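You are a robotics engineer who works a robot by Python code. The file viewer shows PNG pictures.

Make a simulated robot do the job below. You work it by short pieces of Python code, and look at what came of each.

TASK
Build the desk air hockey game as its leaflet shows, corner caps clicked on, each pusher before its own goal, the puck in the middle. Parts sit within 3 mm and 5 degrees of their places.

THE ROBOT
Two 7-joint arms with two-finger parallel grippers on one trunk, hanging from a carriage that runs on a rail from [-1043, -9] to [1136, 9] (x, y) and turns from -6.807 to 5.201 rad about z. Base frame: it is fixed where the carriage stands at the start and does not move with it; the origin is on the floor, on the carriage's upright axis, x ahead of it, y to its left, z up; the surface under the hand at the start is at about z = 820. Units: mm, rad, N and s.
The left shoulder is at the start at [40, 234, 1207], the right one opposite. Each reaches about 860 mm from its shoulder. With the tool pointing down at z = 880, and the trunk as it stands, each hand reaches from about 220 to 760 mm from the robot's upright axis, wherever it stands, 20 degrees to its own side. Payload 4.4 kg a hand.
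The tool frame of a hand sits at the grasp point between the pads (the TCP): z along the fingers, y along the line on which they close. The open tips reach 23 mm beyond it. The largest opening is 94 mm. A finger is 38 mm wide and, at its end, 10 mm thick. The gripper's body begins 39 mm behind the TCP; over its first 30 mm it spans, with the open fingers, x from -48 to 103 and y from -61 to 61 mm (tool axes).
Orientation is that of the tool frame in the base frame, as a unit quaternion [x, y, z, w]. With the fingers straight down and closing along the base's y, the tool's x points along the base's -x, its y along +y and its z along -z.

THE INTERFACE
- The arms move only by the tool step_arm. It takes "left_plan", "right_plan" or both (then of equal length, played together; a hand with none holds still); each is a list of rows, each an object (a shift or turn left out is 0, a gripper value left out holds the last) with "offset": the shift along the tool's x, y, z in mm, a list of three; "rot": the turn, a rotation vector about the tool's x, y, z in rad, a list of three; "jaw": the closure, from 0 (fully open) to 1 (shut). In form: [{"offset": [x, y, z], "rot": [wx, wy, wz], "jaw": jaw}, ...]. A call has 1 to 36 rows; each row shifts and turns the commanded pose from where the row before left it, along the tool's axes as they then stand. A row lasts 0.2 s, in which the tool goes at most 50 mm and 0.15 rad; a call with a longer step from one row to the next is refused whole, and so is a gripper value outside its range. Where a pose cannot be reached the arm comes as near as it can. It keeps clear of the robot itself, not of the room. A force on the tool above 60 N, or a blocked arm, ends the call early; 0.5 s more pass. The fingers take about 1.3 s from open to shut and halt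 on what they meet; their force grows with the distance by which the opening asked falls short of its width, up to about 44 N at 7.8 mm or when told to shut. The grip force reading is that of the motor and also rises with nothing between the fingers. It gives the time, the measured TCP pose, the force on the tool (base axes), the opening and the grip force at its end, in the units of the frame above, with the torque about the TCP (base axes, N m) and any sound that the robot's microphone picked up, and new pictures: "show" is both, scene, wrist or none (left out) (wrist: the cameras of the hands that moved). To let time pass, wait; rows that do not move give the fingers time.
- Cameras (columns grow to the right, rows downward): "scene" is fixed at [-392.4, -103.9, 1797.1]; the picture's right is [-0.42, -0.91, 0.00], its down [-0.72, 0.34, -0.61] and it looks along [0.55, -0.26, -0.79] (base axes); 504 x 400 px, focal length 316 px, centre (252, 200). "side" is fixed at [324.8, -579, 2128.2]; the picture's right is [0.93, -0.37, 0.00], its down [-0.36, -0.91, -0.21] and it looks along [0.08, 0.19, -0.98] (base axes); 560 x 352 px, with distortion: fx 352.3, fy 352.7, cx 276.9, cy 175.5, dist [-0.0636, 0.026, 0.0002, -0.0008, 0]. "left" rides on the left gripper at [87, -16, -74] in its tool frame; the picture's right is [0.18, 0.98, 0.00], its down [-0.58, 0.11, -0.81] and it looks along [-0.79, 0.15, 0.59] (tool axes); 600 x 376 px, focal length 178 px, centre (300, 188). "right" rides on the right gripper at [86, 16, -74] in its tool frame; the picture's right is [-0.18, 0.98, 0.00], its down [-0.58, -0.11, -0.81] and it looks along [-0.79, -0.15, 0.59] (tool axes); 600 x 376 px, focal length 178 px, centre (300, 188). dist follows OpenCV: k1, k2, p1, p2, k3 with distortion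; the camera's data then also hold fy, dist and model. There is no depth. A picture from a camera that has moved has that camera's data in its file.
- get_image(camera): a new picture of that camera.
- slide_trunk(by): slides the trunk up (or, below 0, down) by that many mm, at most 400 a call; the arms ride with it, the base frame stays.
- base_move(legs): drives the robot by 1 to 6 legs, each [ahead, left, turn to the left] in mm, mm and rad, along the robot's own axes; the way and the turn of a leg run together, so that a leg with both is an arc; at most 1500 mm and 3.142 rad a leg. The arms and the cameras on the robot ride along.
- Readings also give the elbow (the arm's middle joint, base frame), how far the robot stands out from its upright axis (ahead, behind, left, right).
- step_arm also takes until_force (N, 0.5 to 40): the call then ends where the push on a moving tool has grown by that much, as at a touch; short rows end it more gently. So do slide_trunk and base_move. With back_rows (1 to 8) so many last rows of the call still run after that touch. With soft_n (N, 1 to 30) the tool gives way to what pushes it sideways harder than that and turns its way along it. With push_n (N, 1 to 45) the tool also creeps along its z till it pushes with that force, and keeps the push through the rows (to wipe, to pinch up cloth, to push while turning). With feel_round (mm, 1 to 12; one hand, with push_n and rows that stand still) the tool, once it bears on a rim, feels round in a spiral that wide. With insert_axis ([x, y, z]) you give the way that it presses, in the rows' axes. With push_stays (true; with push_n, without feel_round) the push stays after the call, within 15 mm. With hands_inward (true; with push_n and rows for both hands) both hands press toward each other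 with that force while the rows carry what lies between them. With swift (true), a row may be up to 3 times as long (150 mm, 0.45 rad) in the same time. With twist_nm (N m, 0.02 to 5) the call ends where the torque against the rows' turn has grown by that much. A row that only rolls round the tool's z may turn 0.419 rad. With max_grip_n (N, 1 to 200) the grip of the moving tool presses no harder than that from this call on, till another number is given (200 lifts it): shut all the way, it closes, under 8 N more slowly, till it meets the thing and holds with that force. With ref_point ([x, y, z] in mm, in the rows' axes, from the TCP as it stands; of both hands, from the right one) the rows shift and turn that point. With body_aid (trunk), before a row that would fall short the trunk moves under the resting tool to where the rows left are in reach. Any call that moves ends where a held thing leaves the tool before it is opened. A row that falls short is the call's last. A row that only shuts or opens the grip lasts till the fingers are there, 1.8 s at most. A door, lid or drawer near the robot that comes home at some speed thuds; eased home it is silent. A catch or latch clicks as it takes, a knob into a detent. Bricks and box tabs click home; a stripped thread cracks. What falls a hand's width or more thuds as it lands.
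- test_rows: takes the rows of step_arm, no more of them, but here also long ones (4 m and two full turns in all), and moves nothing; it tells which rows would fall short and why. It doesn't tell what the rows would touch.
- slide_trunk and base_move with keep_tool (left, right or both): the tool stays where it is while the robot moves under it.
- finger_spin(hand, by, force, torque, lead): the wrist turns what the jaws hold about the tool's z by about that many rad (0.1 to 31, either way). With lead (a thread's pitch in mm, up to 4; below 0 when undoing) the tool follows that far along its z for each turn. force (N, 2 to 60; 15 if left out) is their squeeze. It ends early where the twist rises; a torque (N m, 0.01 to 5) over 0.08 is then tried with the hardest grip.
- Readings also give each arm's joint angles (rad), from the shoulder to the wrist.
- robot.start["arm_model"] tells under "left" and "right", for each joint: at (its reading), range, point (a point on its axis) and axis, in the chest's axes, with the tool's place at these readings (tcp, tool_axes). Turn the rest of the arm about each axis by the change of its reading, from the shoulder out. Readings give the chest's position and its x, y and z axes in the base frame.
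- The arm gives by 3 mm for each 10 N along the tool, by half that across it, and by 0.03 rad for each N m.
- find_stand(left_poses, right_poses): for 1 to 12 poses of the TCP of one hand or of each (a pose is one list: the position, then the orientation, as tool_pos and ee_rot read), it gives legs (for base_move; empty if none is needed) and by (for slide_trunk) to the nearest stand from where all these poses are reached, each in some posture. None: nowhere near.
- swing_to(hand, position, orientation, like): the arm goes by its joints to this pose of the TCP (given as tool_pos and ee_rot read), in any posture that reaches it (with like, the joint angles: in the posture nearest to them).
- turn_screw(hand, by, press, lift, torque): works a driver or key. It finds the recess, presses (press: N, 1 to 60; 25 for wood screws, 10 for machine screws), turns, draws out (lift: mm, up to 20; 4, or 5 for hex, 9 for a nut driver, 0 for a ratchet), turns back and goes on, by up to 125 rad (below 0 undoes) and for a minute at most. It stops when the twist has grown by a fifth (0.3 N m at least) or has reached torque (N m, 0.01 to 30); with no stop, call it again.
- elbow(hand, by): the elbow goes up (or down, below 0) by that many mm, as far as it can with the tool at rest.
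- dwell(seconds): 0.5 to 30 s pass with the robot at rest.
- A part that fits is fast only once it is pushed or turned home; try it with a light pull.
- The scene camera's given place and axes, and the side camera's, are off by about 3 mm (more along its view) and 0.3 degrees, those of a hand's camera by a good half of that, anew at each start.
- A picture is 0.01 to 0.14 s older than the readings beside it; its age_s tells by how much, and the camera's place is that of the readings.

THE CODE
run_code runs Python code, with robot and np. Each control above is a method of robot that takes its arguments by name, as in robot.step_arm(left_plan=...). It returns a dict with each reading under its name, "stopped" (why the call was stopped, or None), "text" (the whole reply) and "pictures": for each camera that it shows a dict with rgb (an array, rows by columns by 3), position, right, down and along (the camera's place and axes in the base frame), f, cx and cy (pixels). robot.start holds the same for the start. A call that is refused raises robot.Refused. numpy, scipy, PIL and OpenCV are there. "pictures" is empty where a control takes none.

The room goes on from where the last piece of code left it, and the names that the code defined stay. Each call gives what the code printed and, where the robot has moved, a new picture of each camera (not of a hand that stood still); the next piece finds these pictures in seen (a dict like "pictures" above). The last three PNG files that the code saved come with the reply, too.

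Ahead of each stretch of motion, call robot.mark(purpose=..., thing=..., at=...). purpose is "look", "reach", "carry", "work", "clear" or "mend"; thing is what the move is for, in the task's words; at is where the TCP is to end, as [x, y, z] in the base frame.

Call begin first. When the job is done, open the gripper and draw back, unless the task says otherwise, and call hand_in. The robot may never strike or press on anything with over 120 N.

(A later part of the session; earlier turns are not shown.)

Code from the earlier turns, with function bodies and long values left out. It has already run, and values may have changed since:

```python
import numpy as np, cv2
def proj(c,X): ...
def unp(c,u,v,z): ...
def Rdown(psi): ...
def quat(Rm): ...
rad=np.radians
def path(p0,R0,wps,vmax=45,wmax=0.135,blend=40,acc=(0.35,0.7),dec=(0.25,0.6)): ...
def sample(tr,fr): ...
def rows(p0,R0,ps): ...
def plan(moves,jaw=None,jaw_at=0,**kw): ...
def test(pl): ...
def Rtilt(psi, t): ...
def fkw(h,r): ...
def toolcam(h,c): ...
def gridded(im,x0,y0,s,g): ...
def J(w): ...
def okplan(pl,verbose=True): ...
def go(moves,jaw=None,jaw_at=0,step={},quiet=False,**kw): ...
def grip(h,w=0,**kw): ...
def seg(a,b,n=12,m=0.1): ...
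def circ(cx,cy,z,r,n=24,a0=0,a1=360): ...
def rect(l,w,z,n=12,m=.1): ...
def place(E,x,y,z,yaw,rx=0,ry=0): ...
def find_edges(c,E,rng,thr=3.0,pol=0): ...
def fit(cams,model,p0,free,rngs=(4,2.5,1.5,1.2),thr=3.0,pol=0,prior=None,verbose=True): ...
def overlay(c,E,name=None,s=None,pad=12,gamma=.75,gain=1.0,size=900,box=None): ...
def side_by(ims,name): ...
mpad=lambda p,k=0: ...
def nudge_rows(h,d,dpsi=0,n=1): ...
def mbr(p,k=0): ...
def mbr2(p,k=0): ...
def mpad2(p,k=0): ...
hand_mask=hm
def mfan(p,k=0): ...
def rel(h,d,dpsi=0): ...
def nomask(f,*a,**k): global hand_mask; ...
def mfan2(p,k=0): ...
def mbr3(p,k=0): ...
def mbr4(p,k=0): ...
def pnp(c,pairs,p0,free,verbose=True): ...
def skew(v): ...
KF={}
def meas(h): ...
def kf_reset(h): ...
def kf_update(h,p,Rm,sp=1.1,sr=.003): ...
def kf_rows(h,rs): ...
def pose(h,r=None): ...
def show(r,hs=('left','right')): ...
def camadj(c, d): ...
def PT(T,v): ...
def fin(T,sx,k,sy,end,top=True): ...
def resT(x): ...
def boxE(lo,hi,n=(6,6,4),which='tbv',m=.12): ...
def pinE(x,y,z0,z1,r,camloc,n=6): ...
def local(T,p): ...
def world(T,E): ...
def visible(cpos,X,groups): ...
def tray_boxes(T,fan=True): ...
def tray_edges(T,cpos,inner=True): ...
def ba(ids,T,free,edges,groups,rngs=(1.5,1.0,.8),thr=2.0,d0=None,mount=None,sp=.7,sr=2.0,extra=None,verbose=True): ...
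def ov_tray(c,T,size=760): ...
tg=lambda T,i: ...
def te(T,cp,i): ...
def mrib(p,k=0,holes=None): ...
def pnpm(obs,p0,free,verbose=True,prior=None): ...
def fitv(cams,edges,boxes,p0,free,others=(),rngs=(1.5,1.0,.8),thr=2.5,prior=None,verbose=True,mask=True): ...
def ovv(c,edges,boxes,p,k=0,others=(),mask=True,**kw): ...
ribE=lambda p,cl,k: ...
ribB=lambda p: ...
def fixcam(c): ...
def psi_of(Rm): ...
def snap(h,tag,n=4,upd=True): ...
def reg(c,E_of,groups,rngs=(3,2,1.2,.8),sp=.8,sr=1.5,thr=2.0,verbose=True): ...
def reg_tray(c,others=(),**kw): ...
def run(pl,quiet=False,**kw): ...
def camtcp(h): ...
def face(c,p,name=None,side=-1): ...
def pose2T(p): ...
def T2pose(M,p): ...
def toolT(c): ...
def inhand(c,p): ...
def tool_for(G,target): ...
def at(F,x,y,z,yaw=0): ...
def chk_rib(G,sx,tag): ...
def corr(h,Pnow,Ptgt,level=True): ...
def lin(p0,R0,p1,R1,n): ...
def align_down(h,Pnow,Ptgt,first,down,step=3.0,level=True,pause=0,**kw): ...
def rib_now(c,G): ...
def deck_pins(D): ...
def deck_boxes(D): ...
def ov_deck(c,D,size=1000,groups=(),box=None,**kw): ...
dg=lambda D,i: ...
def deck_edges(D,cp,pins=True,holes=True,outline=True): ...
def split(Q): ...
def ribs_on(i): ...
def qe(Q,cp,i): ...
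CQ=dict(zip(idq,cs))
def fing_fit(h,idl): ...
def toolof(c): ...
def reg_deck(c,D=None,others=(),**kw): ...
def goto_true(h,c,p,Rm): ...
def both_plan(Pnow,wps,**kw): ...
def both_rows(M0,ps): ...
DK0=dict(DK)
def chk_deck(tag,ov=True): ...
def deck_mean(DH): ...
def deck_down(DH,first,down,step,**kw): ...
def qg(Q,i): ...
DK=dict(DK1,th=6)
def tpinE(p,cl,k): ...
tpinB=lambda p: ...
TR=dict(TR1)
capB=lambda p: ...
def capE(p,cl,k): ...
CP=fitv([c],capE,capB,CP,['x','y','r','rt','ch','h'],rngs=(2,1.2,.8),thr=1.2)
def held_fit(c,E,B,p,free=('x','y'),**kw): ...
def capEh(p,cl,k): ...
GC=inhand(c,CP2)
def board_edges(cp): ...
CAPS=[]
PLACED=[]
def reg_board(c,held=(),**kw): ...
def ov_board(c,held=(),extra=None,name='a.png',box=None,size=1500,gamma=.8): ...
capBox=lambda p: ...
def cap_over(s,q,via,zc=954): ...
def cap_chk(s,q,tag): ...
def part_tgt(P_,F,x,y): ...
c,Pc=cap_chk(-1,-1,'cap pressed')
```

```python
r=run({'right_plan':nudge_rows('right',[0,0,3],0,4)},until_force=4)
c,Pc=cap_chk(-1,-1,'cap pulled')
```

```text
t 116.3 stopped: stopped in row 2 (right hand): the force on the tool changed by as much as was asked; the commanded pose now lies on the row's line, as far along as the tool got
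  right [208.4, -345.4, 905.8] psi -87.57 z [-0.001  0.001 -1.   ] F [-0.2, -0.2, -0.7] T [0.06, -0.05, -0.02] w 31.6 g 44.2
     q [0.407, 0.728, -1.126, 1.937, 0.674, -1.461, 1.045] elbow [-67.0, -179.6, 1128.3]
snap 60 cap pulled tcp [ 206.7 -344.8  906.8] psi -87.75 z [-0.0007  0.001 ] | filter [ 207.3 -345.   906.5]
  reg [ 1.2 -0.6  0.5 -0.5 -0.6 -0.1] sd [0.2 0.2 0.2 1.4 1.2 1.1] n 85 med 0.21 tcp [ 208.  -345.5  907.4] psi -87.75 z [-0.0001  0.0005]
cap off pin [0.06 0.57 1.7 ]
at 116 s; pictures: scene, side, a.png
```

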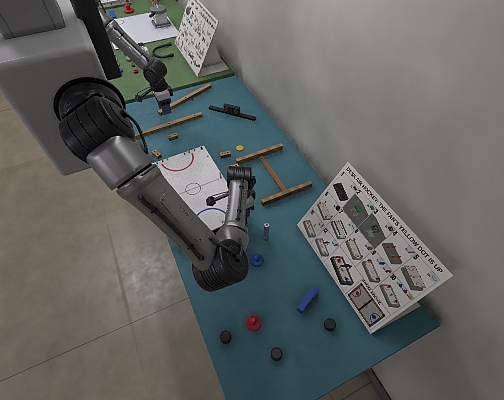

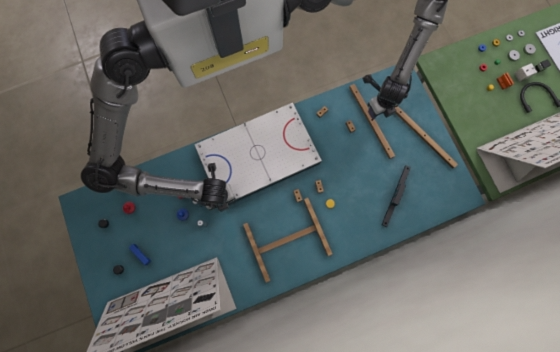

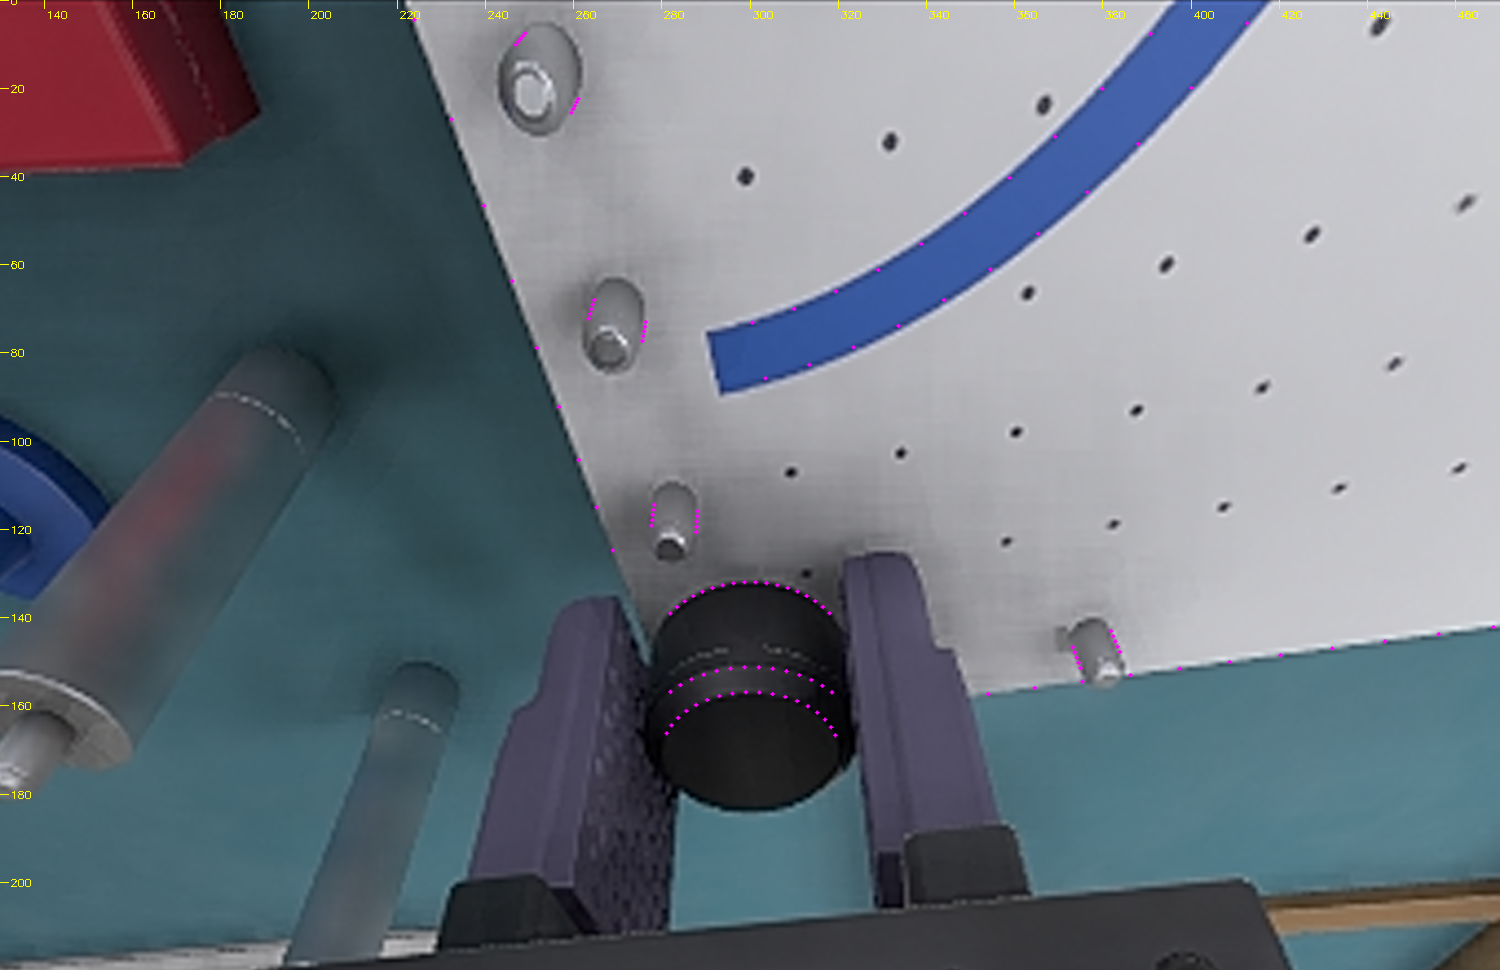

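```python
r=run({'right_plan':nudge_rows('right',[0,0,1.6],0,1)+[{},{},{}]})
c,Pc=cap_chk(-1,-1,'cap pulled')
```

```text
t 117.3 stopped: None
  right [208.4, -345.4, 905.8] psi -87.57 z [-0.001  0.001 -1.   ] F [-0.6, -1.7, -6.0] T [0.05, -0.06, -0.07] w 31.6 g 43.9
     q [0.407, 0.728, -1.126, 1.937, 0.674, -1.461, 1.045] elbow [-67.0, -179.6, 1128.3]
  >> left_mean force [-0.17, 0.29, -0.07]
  >> right_mean force [0.04, -1.71, -6.54]
  off aim right [ 1.1 -0.4 -2.3] [0.08 0.06 0.01]
snap 61 cap pulled tcp [ 206.7 -344.9  906.8] psi -87.76 z [-0.0008  0.0006] | filter [ 207.3 -345.1  907.2]
  reg [ 1.3 -0.6  0.6 -0.4 -0.7 -0.3] sd [0.2 0.2 0.2 1.4 1.2 1.1] n 85 med 0.20 tcp [ 208.  -345.5  907.4] psi -87.78 z [-0.      0.0002]
cap off pin [0.09 0.53 1.73]
at 117 s; pictures: scene, side, a.png
```

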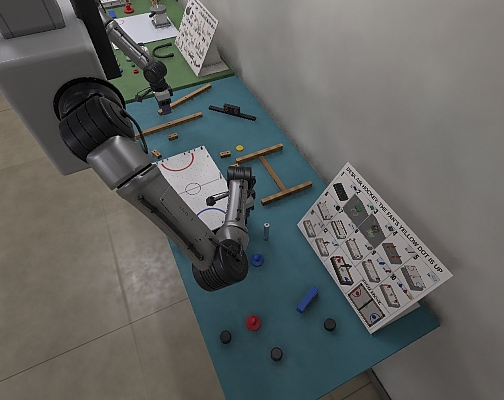

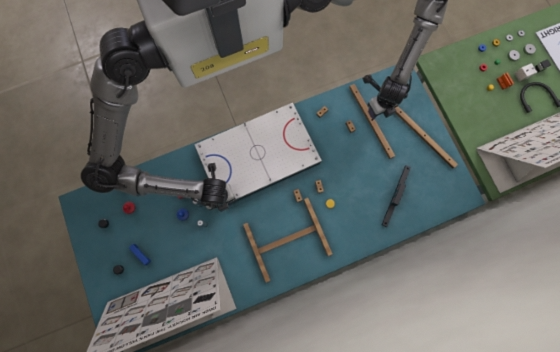

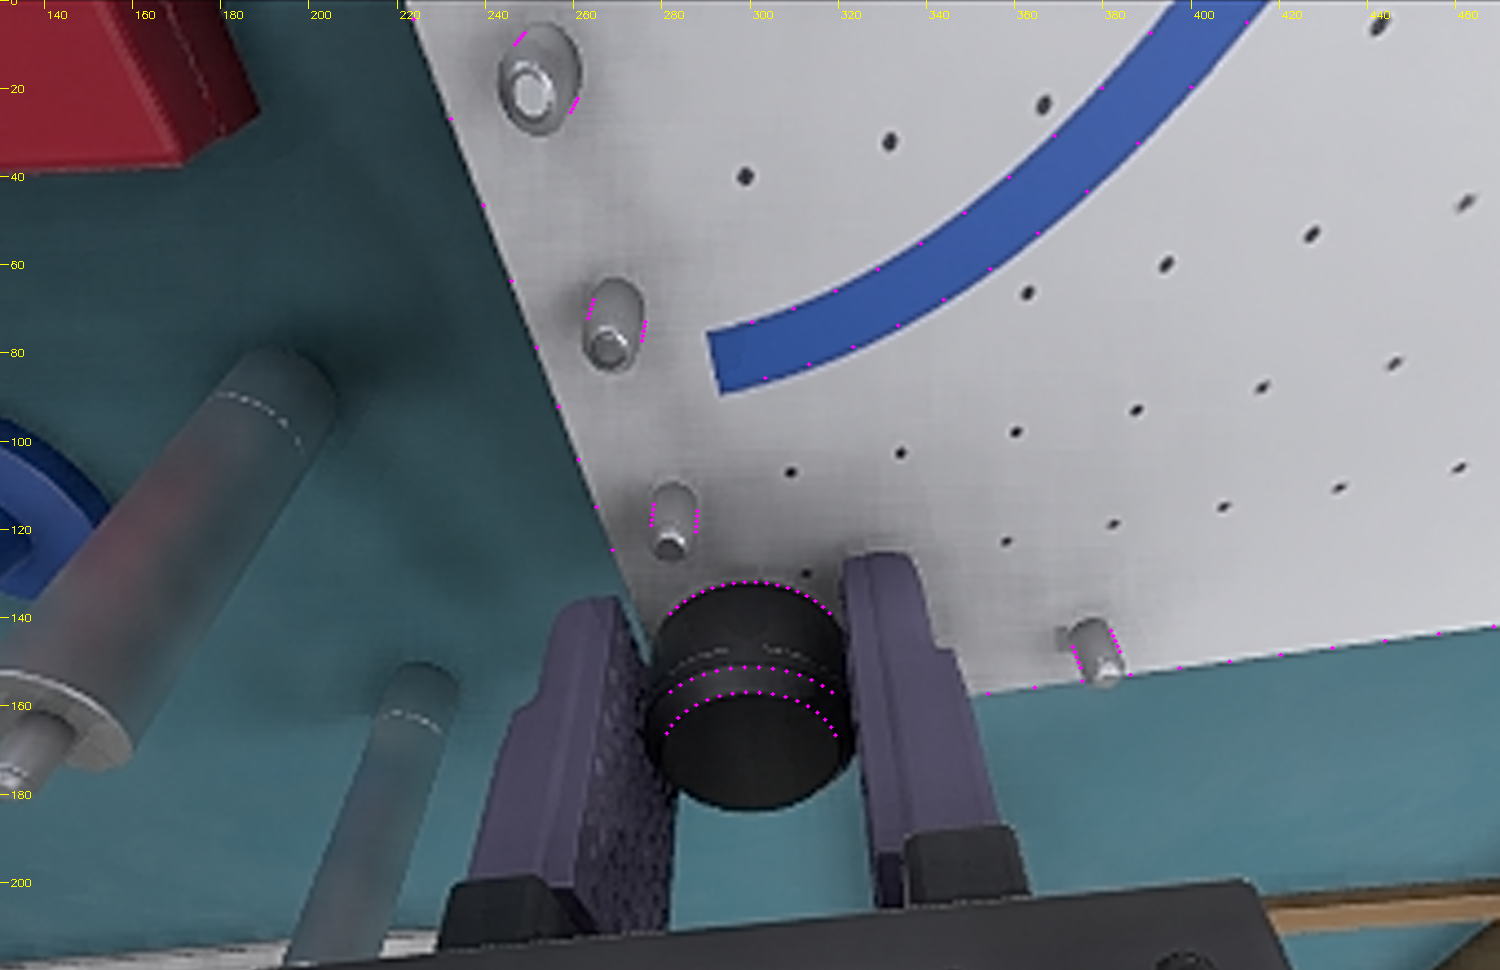

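```python
def cap_done(s,q):
    CAPS.append((s,q));PLACED.append((at(TR,s*185,q*110,61.5),[([-16,-16,0],[16,16,21])]))
def let_go(h,w,thing,dz=0):
    p,_=pose(h);robot.mark(purpose='clear',thing=thing,at=[round(p[0],1),round(p[1],1),round(p[2]+45,1)])
    rs=nudge_rows(h,[0,0,dz]) if dz else []
    return run({h+'_plan':rs+[{'jaw':J(w)}]},quiet=True)
def cap_pick(xy,psi,via=[],zc=958):
    global GC
    p,_=pose('right');robot.mark(purpose='reach',thing='corner cap',at=[xy[0],xy[1],847])
    go({'right':[([p[0],p[1],zc],None)]+via+[([xy[0],xy[1],930],Rdown(rad(psi))),([xy[0],xy[1],876],None)]},blend=26)
    c=snap('right','over cap')
    P_=fitv([c],capE,capB,dict(CP,x=xy[0],y=xy[1]),['x','y'],rngs=(5,3,2,1.2,.8),thr=1.2)
    ims=[ovv(c,capE,capB,P_,pad=15,size=700)]
    assert np.hypot(P_['x']-xy[0],P_['y']-xy[1])<6
    tp,tR=goto_true('right',c,[P_['x'],P_['y'],847.5],Rdown(rad(psi)))
    pl=plan({'right':[(tp,tR)]});pl['right_plan']+=[{'jaw':1.0}]
    r=run(pl);assert abs(r['right_grip_width']-31.7)<1.2
    c=snap('right','cap held');P2=held_fit(c,capEh,capB,P_,rngs=(3,2,1.2,.8),thr=1.2);GC=inhand(c,P2);print('in hand',GC[:3,3].round(2))
    ims.append(ovv(c,capEh,capB,P2,pad=25,size=700,mask=False));side_by(ims,'b.png')
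cap_done(-1,-1)
let_go('right',50,'corner cap',-1.4)
cap_pick((-235.5,-430.5),-90,via=[([60,-385,958],None)])
c,Pc=cap_over(1,-1,[([100,-400,958],None)],zc=958)
```

```text
t 122.0 stopped: None
  right [-235.0, -429.2, 872.1] psi -89.68 z [ 0.003  0.    -1.   ] F [-0.2, -0.9, 0.3] T [-0.03, -0.02, -0.01] w 50.1 g 0.1
     q [0.48, 1.005, -0.88, 0.885, 1.351, -1.026, -0.236] elbow [-142.8, -170.7, 1210.3]
  off aim right [ 0.5  1.3 -3.9] [-0.   -0.16  0.32]
snap 62 over cap tcp [-234.8 -429.7  875. ] psi -89.79 z [0.0016 0.0002] | filter [-235.2 -430.   874.8]
{'x': -237.43, 'y': -432.09, 'z': 820.0, 'yaw': 0.0, 'r': 16.1, 'rt': 13.1, 'ch': 1.64, 'h': 20.1} n [64] med 0.17
t 124.0 stopped: None
  right [-237.7, -432.4, 848.3] psi -90.16 z [-0.001 -0.007 -1.   ] F [0.1, -0.1, 0.1] T [-0.01, -0.01, -0.04] w 31.3 g 44.3
     q [0.508, 0.918, -0.871, 0.719, 1.351, -0.993, -0.328] elbow [-124.8, -188.4, 1193.1]
  off aim right [0.1 0.  1. ] [-0.4   0.03  0.02]
snap 63 cap held tcp [-238.3 -433.   847.5] psi -90.18 z [ 0.0008 -0.0067] | filter [-237.9 -432.6  847.5]
{'x': -238.29, 'y': -431.14, 'z': 820.0, 'yaw': 0.0, 'r': 16.1, 'rt': 13.1, 'ch': 1.64, 'h': 20.1} n [50] med 0.17
in hand [ 2.01 -0.05 27.46]
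t 129.3 stopped: None
  right [577.8, -332.6, 928.0] psi -87.57 z [ 0.003 -0.003 -1.   ] F [-1.0, -0.2, -0.3] T [0.05, 0.0, 0.0] w 31.3 g 44.3
     q [0.588, -0.185, -1.332, 1.306, 0.527, -1.623, 1.314] elbow [261.6, -243.9, 1099.0]
  off aim right [ 0.2 -0.8  0.5] [-0.16 -0.16 -0.02]
snap 64 cap over pin tcp [ 576.2 -331.5  928.5] psi -87.63 z [ 0.0021 -0.0009] | filter [ 577.1 -331.9  928.1]
  reg [ 1.1 -1.5 -0.1 -0.9 -0.8  1.3] sd [0.2 0.2 0.3 1.4 1.2 0.7] n 101 med 0.24 tcp [ 577.5 -333.1  928.4] psi -87.56 z [ 0.0029 -0.0018]
cap off pin [ 0.05 -1.52 19.64]
at 129 s; pictures: scene, right, side, b.png, a.png
```

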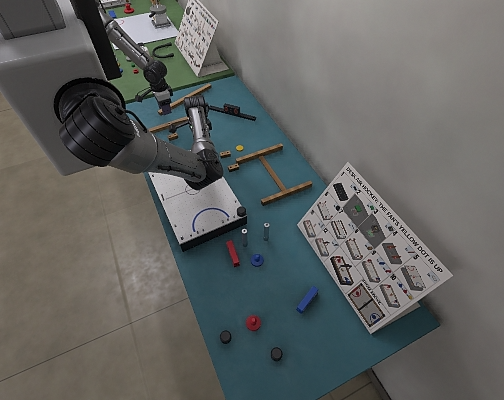

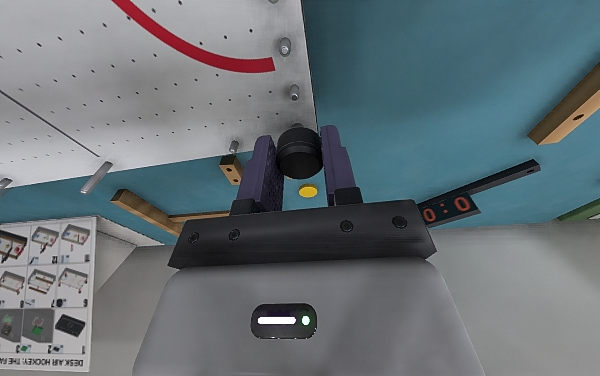

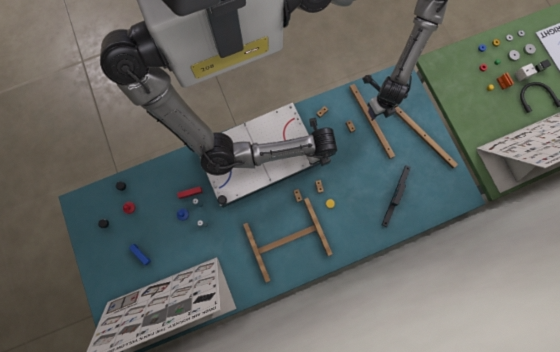

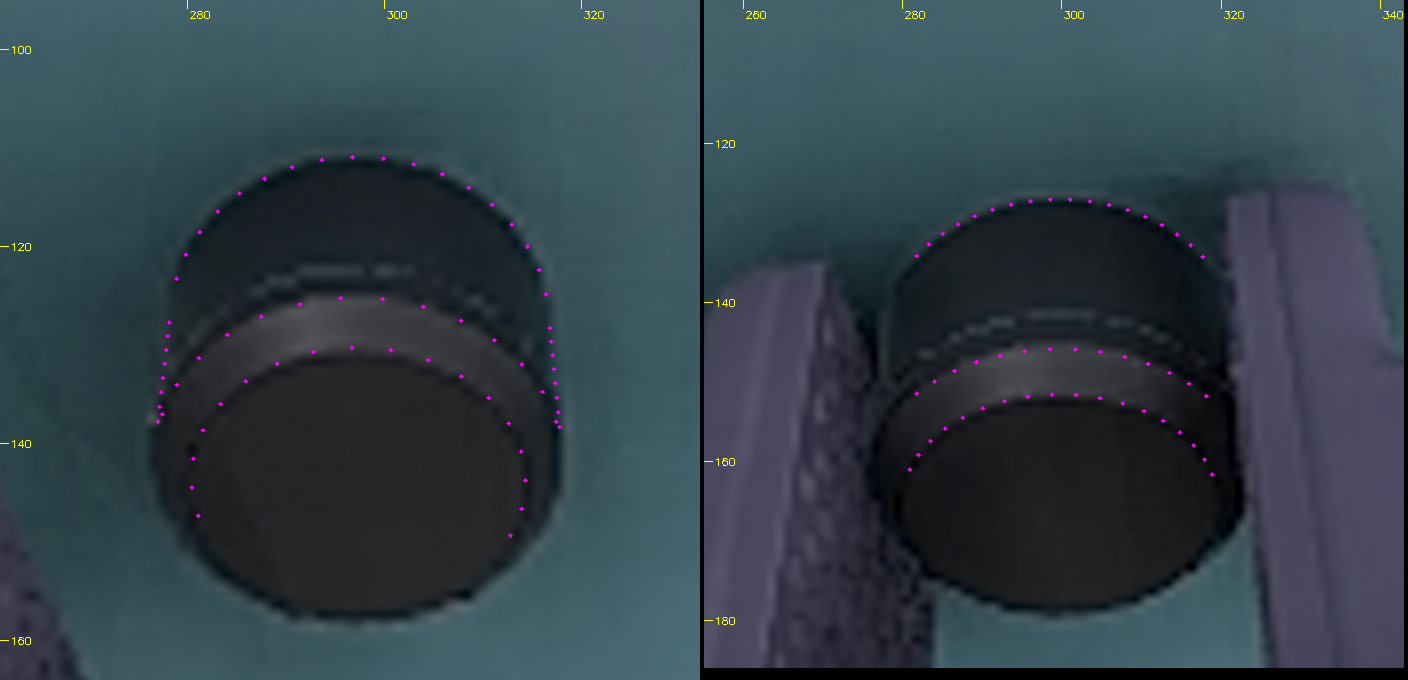

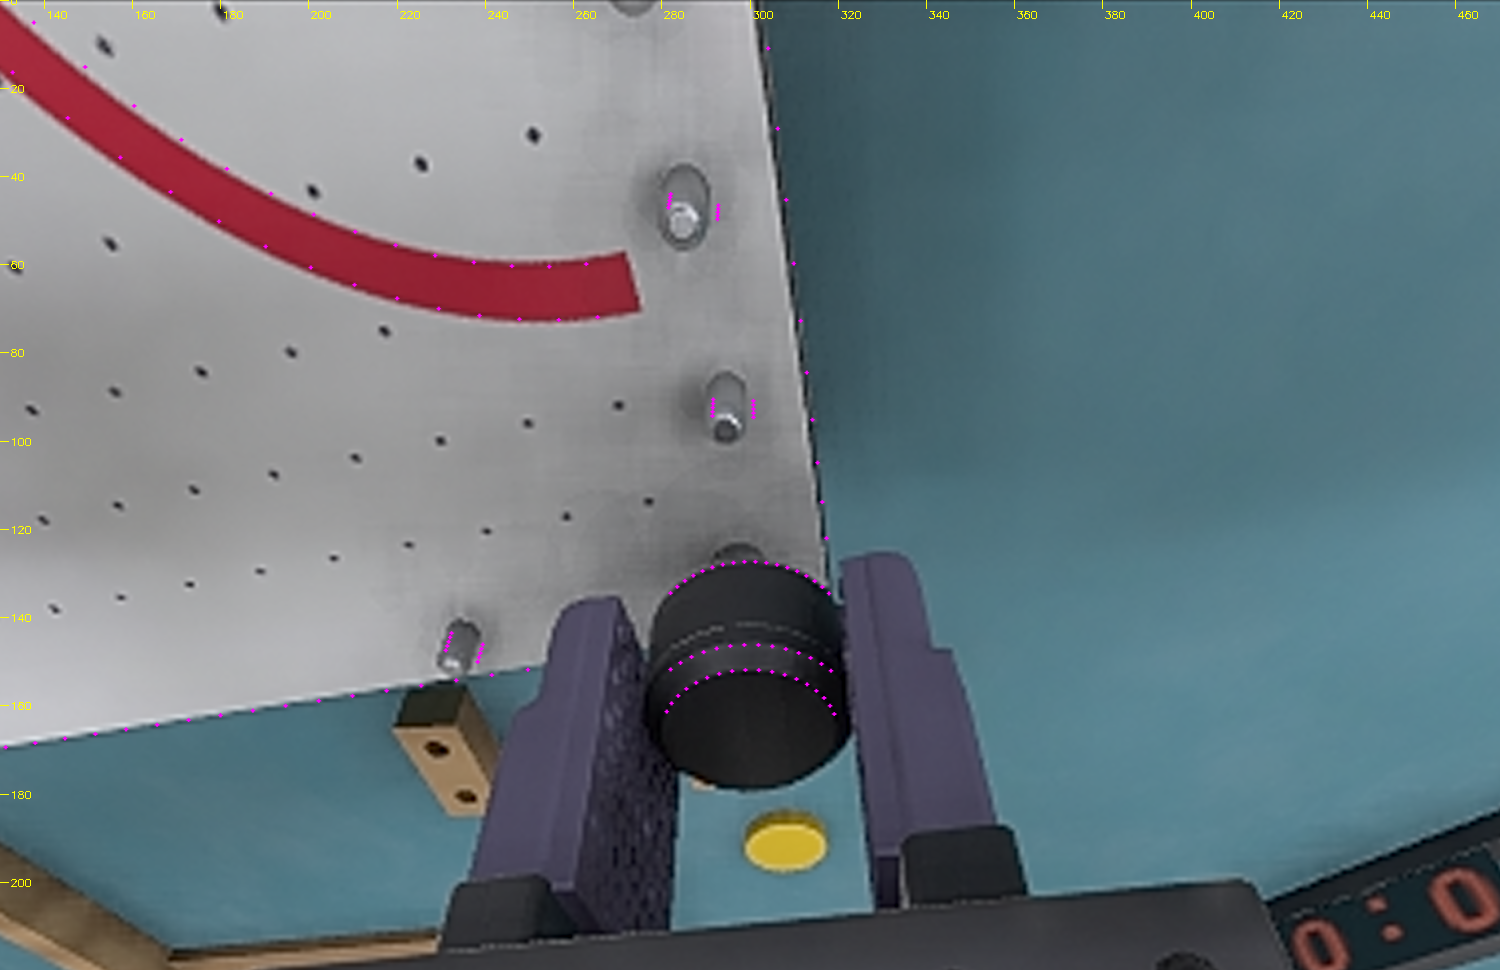

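```python
from scipy import ndimage as ndi
def blobs(c):
    g=c['fl'].mean(2);bg=cv2.medianBlur(g.astype(np.uint8),9).astype(np.float32);d=cv2.GaussianBlur(np.clip((bg-g)/np.maximum(bg,30),0,1),(0,0),.7)
    sat=c['fl'].max(2)-c['fl'].min(2);flat=(cv2.dilate(bg,np.ones((7,7)))-cv2.erode(bg,np.ones((7,7))))<.16*bg+4
    mx=(d==cv2.dilate(d,np.ones((5,5))))&(d>.035)&(bg>70)&flat&(sat<30);mx[:4]=mx[-4:]=False;mx[:,:4]=mx[:,-4:]=False
    o=[]
    for v,u in zip(*np.nonzero(mx)):
        w=np.clip(d[v-3:v+4,u-3:u+4]-.3*d[v,u],0,None);yy,xx=np.mgrid[-3:4,-3:4];o.append((u+.5+(w*xx).sum()/w.sum(),v+.5+(w*yy).sum()/w.sum(),d[v,u]))
    o=np.array(o).reshape(-1,3);return o[hand_mask(c,o[:,:2])] if len(o) else o
pts=[]
for i in(1,21,35,30):
    c_=CQ[i];B=blobs(c_)
    for u,v,a in B:
        X=local(DK0,unp(c_,u,v,DK0['z']))
        if abs(X[0])<182 and abs(X[1])<100 and np.linalg.norm(unp(c_,u,v,850)-c_['position'])<380:pts.append(X[:2])
pts=np.array(pts);print(len(pts))
def grid_fit(v,lo,hi):
    ds=np.linspace(lo,hi,2000);z=np.array([np.exp(2j*np.pi*v/d).mean() for d in ds]);k=abs(z).argmax();return ds[k],np.angle(z[k])/2/np.pi*ds[k],abs(z[k])
gx=grid_fit(pts[:,0],13.5,15);gy=grid_fit(pts[:,1],15,16.5);print(gx,gy,pts.min(0),pts.max(0))
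ix=np.round((pts[:,0]-gx[1])/gx[0]);rx=pts[:,0]-gx[1]-ix*gx[0];iy=np.round((pts[:,1]-gy[1])/gy[0]);ry=pts[:,1]-gy[1]-iy*gy[0]
print([(int(k),round(float(np.median(rx[ix==k])),2)) for k in np.unique(ix)]);print([(int(k),round(float(np.median(ry[iy==k])),2)) for k in np.unique(iy)])
```

```text
335
(np.float64(14.38919459729865), np.float64(-0.03539135157856638), np.float64(0.8579477717960675)) (np.float64(15.766133066533266), np.float64(-0.013846443681381455), np.float64(0.8973420061296964)) [-172.88616466  -99.19307047] [174.57929176  94.91026965]
[(-12, -0.08), (-11, -0.08), (-10, -0.28), (-9, -0.26), (-8, 0.04), (-7, 0.03), (-6, 0.01), (-5, -0.0), (-4, -0.12), (-3, 0.13), (-2, 0.95), (-1, -0.22), (0, -0.01), (1, 1.82), (2, -1.74), (3, -0.05), (4, -0.22), (5, -0.22), (6, -0.05), (7, -0.12), (8, -0.08), (9, 0.06), (10, 0.14), (11, 0.05), (12, 0.0)]
[(-6, -0.19), (-5, -0.01), (-4, 0.0), (-3, 0.06), (-2, -0.01), (-1, -0.06), (0, -0.08), (1, -0.1), (2, -0.04), (3, -0.01), (4, 0.01), (5, -0.31), (6, -0.08)]
at 129 s; pictures: none, as the robot has not moved
```

```python
GRID=np.array([[i*14.39,j*15.77,0,1,0,0] for i in range(-12,13) for j in range(-6,7) if i!=0 and np.hypot(i*14.39,j*15.77)>34],float)
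def reg_board(c,held=(),rngs=(4,2.5,1.5,1.0,.8),sp=1.2,sr=2.0,thr=2.0,verbose=True):
    d=np.zeros(6);SC=np.array([1,1,1,.001,.001,.001]);groups=[(DK,deck_boxes(DK))]+PLACED+list(held);B=blobs(c);X=world(DK,GRID)[:,:3]
    X=X[visible(c['position'],X+[0,0,.2],groups)&(np.linalg.norm(X-c['position'],axis=1)<330)]
    for rg in rngs:
        cc=camadj(c,d*SC);E=board_edges(cc['position']);m,nr,ok=find_edges(cc,E,rg,thr);ok&=visible(cc['position'],E[:,:3],groups)
        uv=np.nan_to_num(proj(cc,X),nan=-99)
        if len(B):
            D2=np.linalg.norm(uv[:,None]-B[None,:,:2],axis=2);k=D2.argmin(1);g=D2.min(1)<max(rg,1.2)
        else:k=np.zeros(len(X),int);g=np.zeros(len(X),bool)
        Xd=X[g];Ud=B[k[g],:2] if len(B) else np.zeros((0,2));sg=max(.35,rg/4)
        def f(dd):
            q=camadj(c,dd*SC);return np.r_[((proj(q,E[ok,:3])-m[ok])*nr[ok]).sum(1)/sg,(proj(q,Xd)-Ud).ravel()/sg]
        for it in range(4):
            r=f(d);Jm=np.array([(f(d+.01*np.eye(6)[j])-r)/.01 for j in range(6)]).T;wt=np.r_[np.full(ok.sum(),.3),np.full(2*len(Xd),1.)]/(1+r**2);Pw=1/np.array([sp]*3+[sr]*3)**2
            Hh=Jm.T@(Jm*wt[:,None])+np.diag(Pw);d=d-np.linalg.solve(Hh,Jm.T@(wt*r)+Pw*d)
    cc=camadj(c,d*SC);tp,tR=toolof(cc)
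    if verbose:print('  reg',d.round(1),'sd',np.sqrt(np.diag(np.linalg.inv(Hh))).round(1),'edges',int(ok.sum()),'dots',len(Xd),'med %.2f'%(np.median(abs(r))*.35),'tcp',tp.round(1),'psi %.2f'%psi_of(tR),'z',tR[:2,2].round(4))
    return cc
c,Pc=cap_chk(1,-1,'cap over pin')
```

```text
snap 65 cap over pin tcp [ 576.2 -331.5  928.5] psi -87.63 z [ 0.0021 -0.0009] | filter [ 576.8 -331.8  928.2]
  reg [ 2.  -1.7 -0.5 -3.1 -1.5 -1.2] sd [0.1 0.2 0.1 1.3 0.7 0.3] edges 134 dots 62 med 0.12 tcp [ 578.2 -333.4  928.2] psi -87.70 z [ 0.0036 -0.004 ]
cap off pin [ 0.78 -1.95 19.4 ]
at 129 s; pictures: a.png
```

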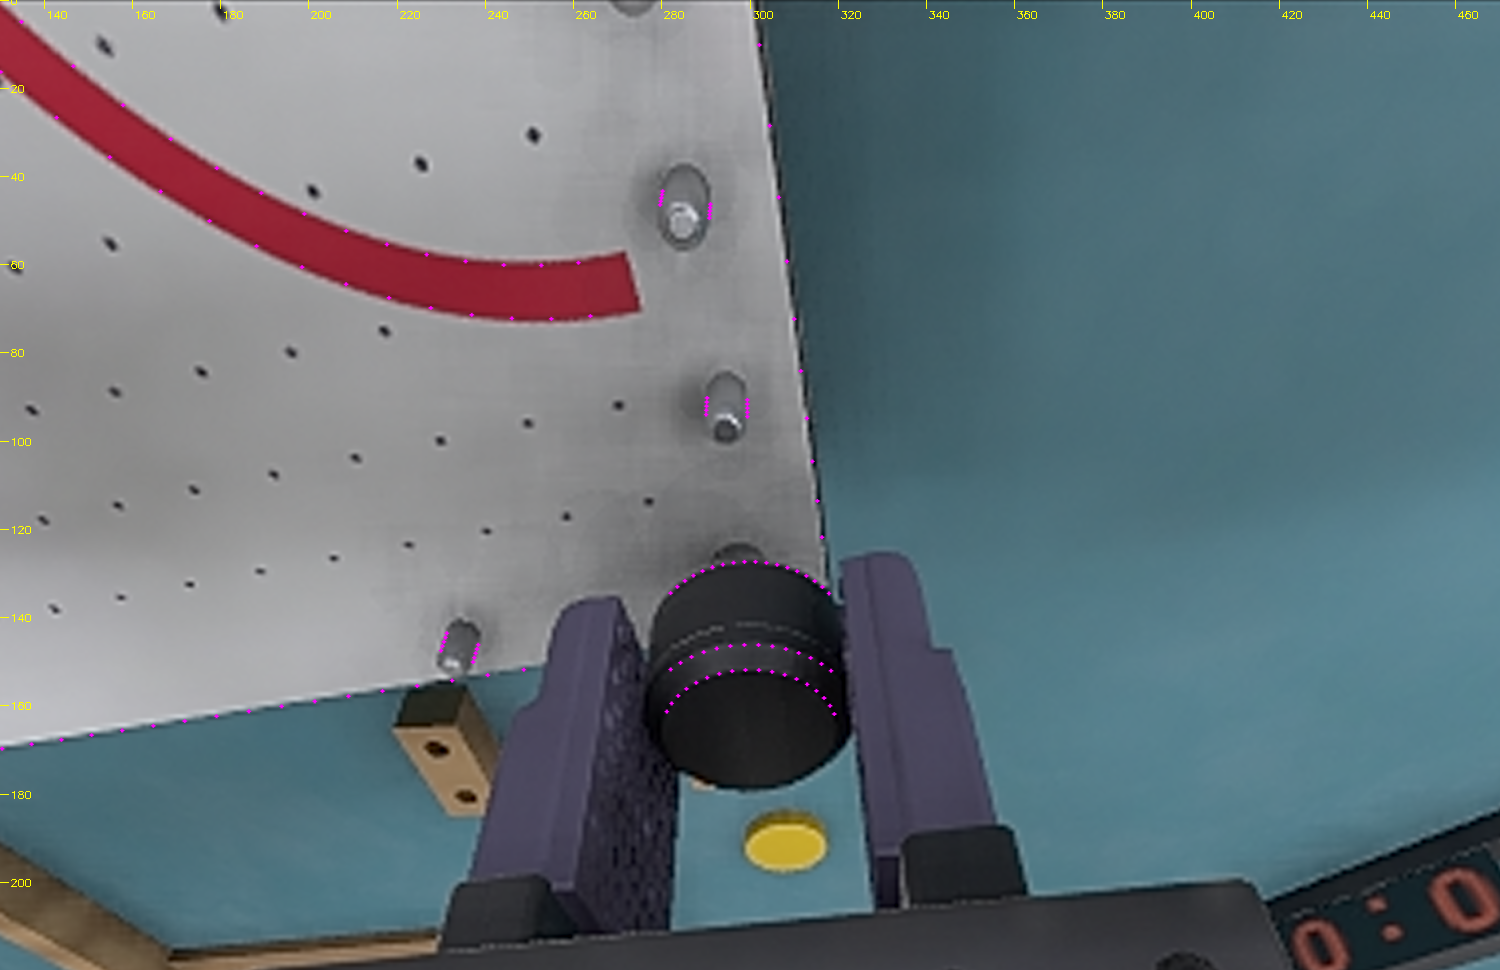

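```python
def cap_seat(s,q,Pc):
    r=align_down('right',Pc,part_tgt(Pc,TR,s*185,q*110),3,19,step=3,level=False,until_force=5)
    c,Pc=cap_chk(s,q,'cap on pin');hgt=Pc['z']-881.3
    if hgt>6: print('not on the pin yet');return Pc
    p,_=pose('right');robot.mark(purpose='work',thing='corner cap',at=[round(p[0],1),round(p[1],1),round(p[2]-1.5,1)])
    r=run({'right_plan':[{}]*5},push_n=25)
    if 'snap' not in r['text']: print('no snap heard');return Pc
    r=run({'right_plan':nudge_rows('right',[0,0,1.2],0,1)+[{},{},{}]})
    c,Pc=cap_chk(s,q,'cap pulled');return Pc
Pc=cap_seat(1,-1,Pc)
```

```text
shift [-0.86  1.91 -3.  ] turn [ 0. -0.  0.]
t 131.4 stopped: stopped in row 8 (right hand): the force on the tool changed by as much as was asked; the commanded pose now lies on the row's line, as far along as the tool got
  right [577.2, -330.0, 910.7] psi -87.57 z [ 0.003 -0.003 -1.   ] F [-0.1, 0.6, 0.6] T [0.01, 0.02, 0.01] w 31.3 g 44.1
     q [0.571, -0.188, -1.34, 1.267, 0.511, -1.583, 1.304] elbow [264.3, -243.4, 1093.9]
snap 66 cap on pin tcp [ 576.2 -329.3  911.1] psi -87.72 z [ 0.0022 -0.0031] | filter [ 576.5 -329.5  910.9]
  reg [ 1.4 -1.5  0.3 -1.9 -1.4  0. ] sd [0.1 0.1 0.1 1.2 0.7 0.3] edges 132 dots 57 med 0.12 tcp [ 577.6 -330.9  911.5] psi -87.72 z [ 0.0036 -0.005 ]
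cap off pin [0.23 0.63 2.69]
t 132.6 stopped: None
  right [576.7, -330.3, 908.9] psi -87.57 z [ 0.003 -0.003 -1.   ] F [-6.2, 6.4, 22.8] T [0.06, 0.16, 0.01] w 31.3 g 44.1
     q [0.569, -0.19, -1.34, 1.26, 0.51, -1.581, 1.3] elbow [265.7, -240.9, 1094.9]
  > heard: snap
  >> left_mean force [0.22, -0.1, 0.01]
  >> right_mean force [-5.46, 5.1, 19.87]
t 133.5 stopped: None
  right [576.7, -330.3, 908.9] psi -87.57 z [ 0.001  0.001 -1.   ] F [-7.7, 6.3, 21.0] T [0.05, 0.16, -0.02] w 31.3 g 44.1
     q [0.567, -0.192, -1.339, 1.258, 0.508, -1.581, 1.299] elbow [265.0, -241.9, 1096.1]
  >> left_mean force [-0.3, 0.37, 0.2]
  >> right_mean force [-7.22, 6.64, 21.24]
  off aim right [ 0.   0.  -1.2] [ 0.12 -0.02  0.01]
snap 67 cap pulled tcp [ 577.1 -329.5  910.1] psi -87.60 z [ 0.0017 -0.0016] | filter [ 576.9 -329.9  909.8]
  reg [ 0.8 -0.8 -0.1 -2.2  0.2 -1.3] sd [0.1 0.1 0.1 1.2 0.7 0.3] edges 132 dots 57 med 0.11 tcp [ 577.8 -330.5  910.2] psi -87.67 z [ 0.0015 -0.0037]
cap off pin [0.29 1.11 1.47]
at 134 s; pictures: scene, right, side, a.png
```

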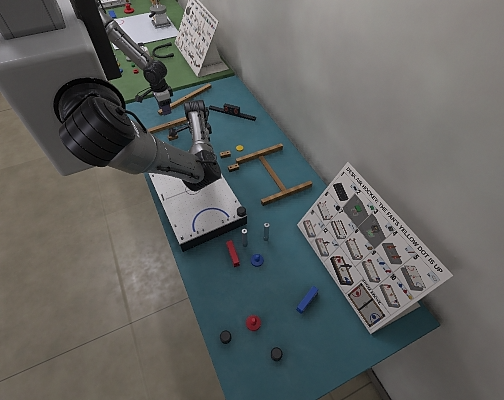

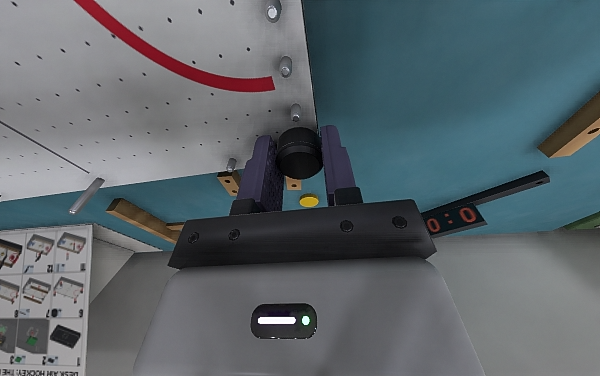

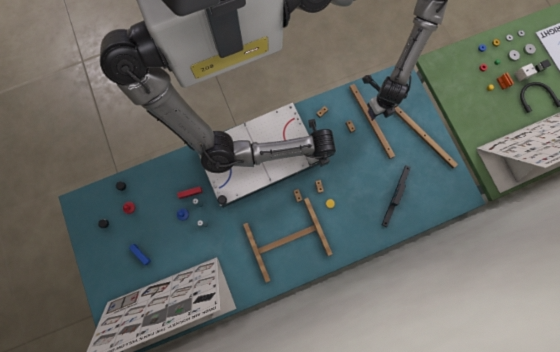

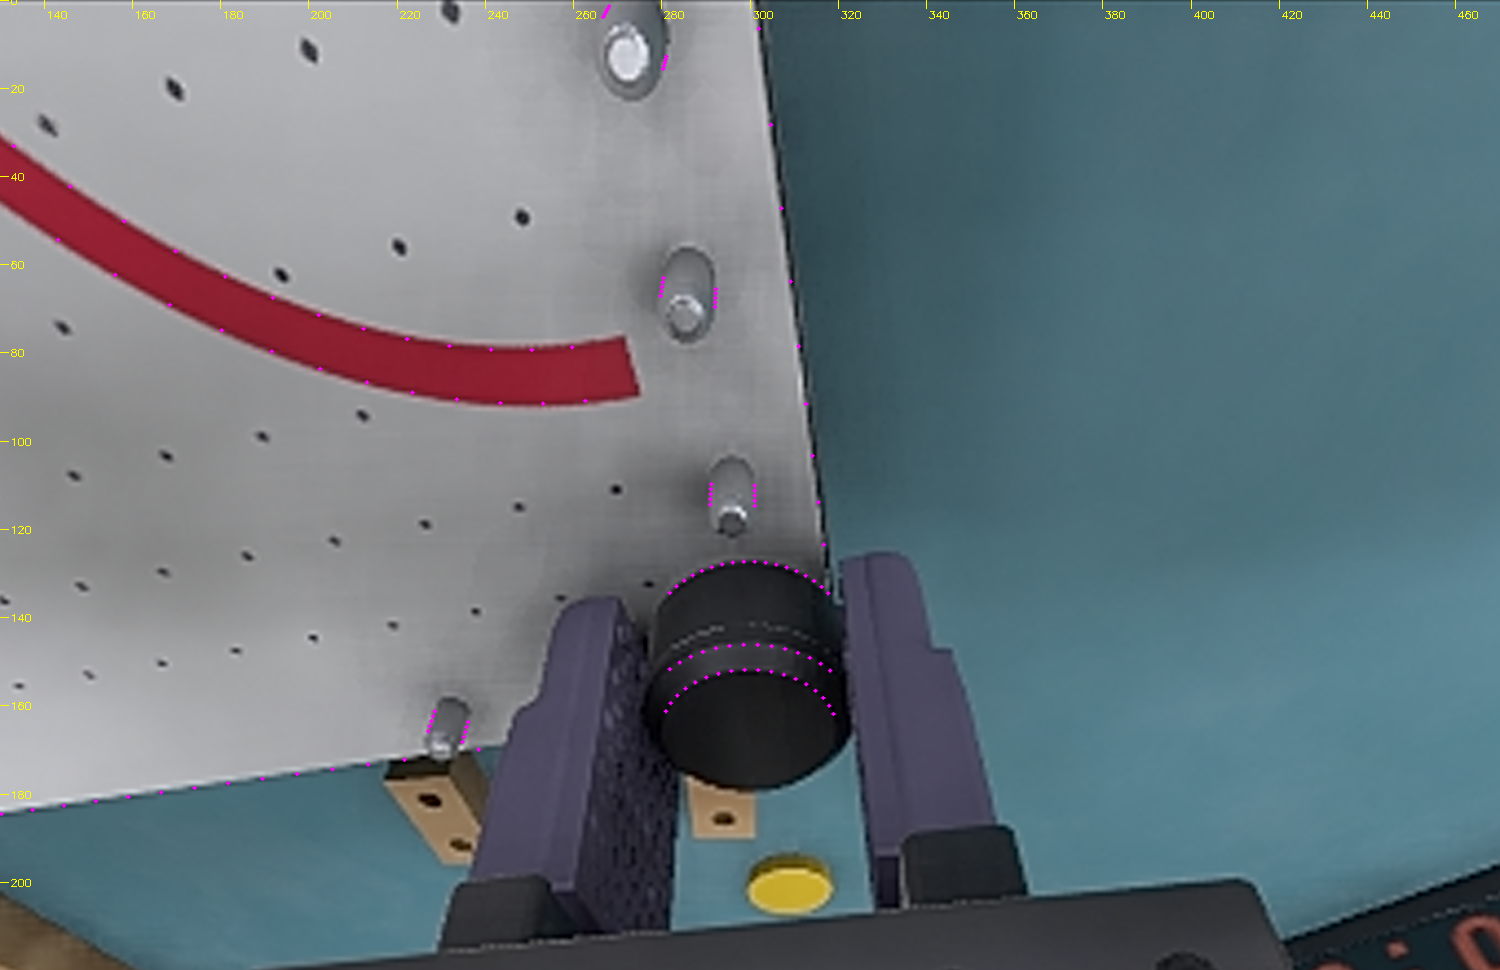

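```python
r=run({'right_plan':nudge_rows('right',[0,0,7.5],0,2)+[{},{},{}]})
KF['right'][0]=camtcp('right')[0]+[0,0,max(0,-r['right_mean force'][2]/3.5)];KF['right'][2][:3,:3]=np.eye(3)
c,Pc=cap_chk(1,-1,'cap pulled')
```

```text
t 134.6 stopped: None
  right [576.7, -330.3, 908.9] psi -87.57 z [ 0.001  0.001 -1.   ] F [-0.9, 5.4, 3.4] T [-0.12, 0.02, -0.01] w 31.3 g 43.7
     q [0.567, -0.19, -1.337, 1.26, 0.508, -1.583, 1.299] elbow [262.5, -242.1, 1096.4]
  >> left_mean force [0.05, 0.15, -0.15]
  >> right_mean force [-1.47, 4.98, 3.59]
  off aim right [-0.2 -0.4 -8.4] [ 0.12 -0.02  0.01]
snap 68 cap pulled tcp [ 577.  -329.4  910.1] psi -87.62 z [ 0.0027 -0.0005] | filter [ 577.  -329.4  910.1]
  reg [ 0.8 -0.9 -0.1 -2.3 -0.  -1.3] sd [0.1 0.1 0.1 1.2 0.7 0.3] edges 132 dots 58 med 0.12 tcp [ 577.7 -330.5  910.3] psi -87.70 z [ 0.0027 -0.0028]
cap off pin [0.27 1.14 1.48]
at 135 s; pictures: scene, side, a.png
```

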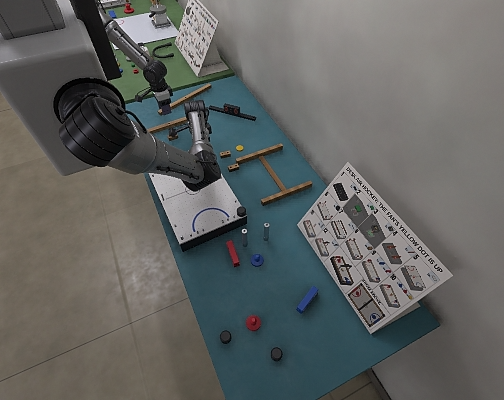

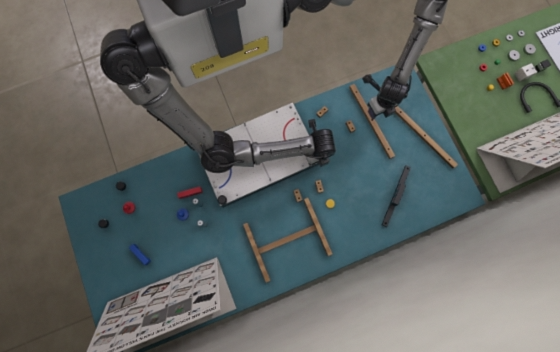

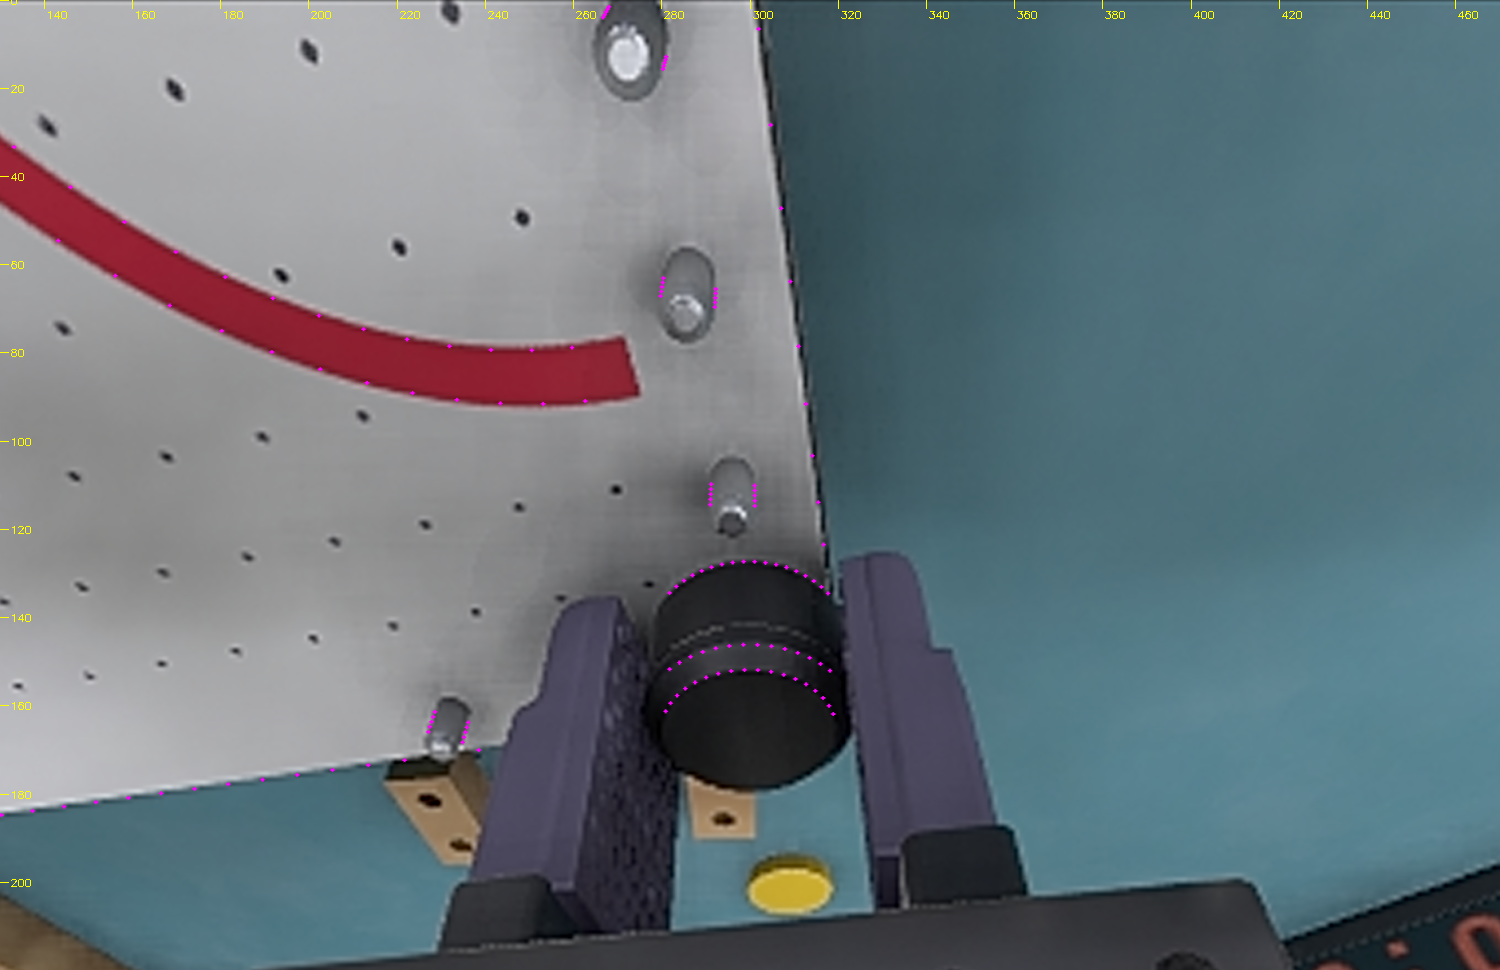

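```python
r=run({'right_plan':nudge_rows('right',[-0.1,0.7,3.2],0,2)+[{},{},{}]})
c,Pc=cap_chk(1,-1,'cap pulled')
```

```text
t 135.7 stopped: None
  right [576.7, -330.2, 908.9] psi -87.65 z [ 0.003 -0.003 -1.   ] F [3.0, 0.8, -8.1] T [0.01, 0.0, 0.01] w 31.3 g 44.3
     q [0.565, -0.188, -1.337, 1.264, 0.506, -1.583, 1.299] elbow [261.5, -241.6, 1095.9]
  >> left_mean force [0.03, -0.01, 0.15]
  >> right_mean force [3.29, 0.53, -8.05]
  off aim right [-0.2 -1.5 -4.4] [-0.13 -0.09 -0.07]
snap 69 cap pulled tcp [ 577.  -329.4  910.2] psi -87.68 z [ 0.0041 -0.0017] | filter [ 576.9 -329.2  911.6]
  reg [ 0.9 -1.  -0.1 -1.9  0.3 -1.6] sd [0.1 0.1 0.1 1.1 0.7 0.3] edges 134 dots 59 med 0.12 tcp [ 577.7 -330.5  910.2] psi -87.77 z [ 0.0038 -0.0036]
cap off pin [0.22 1.09 1.47]
at 136 s; pictures: scene, side, a.png
```

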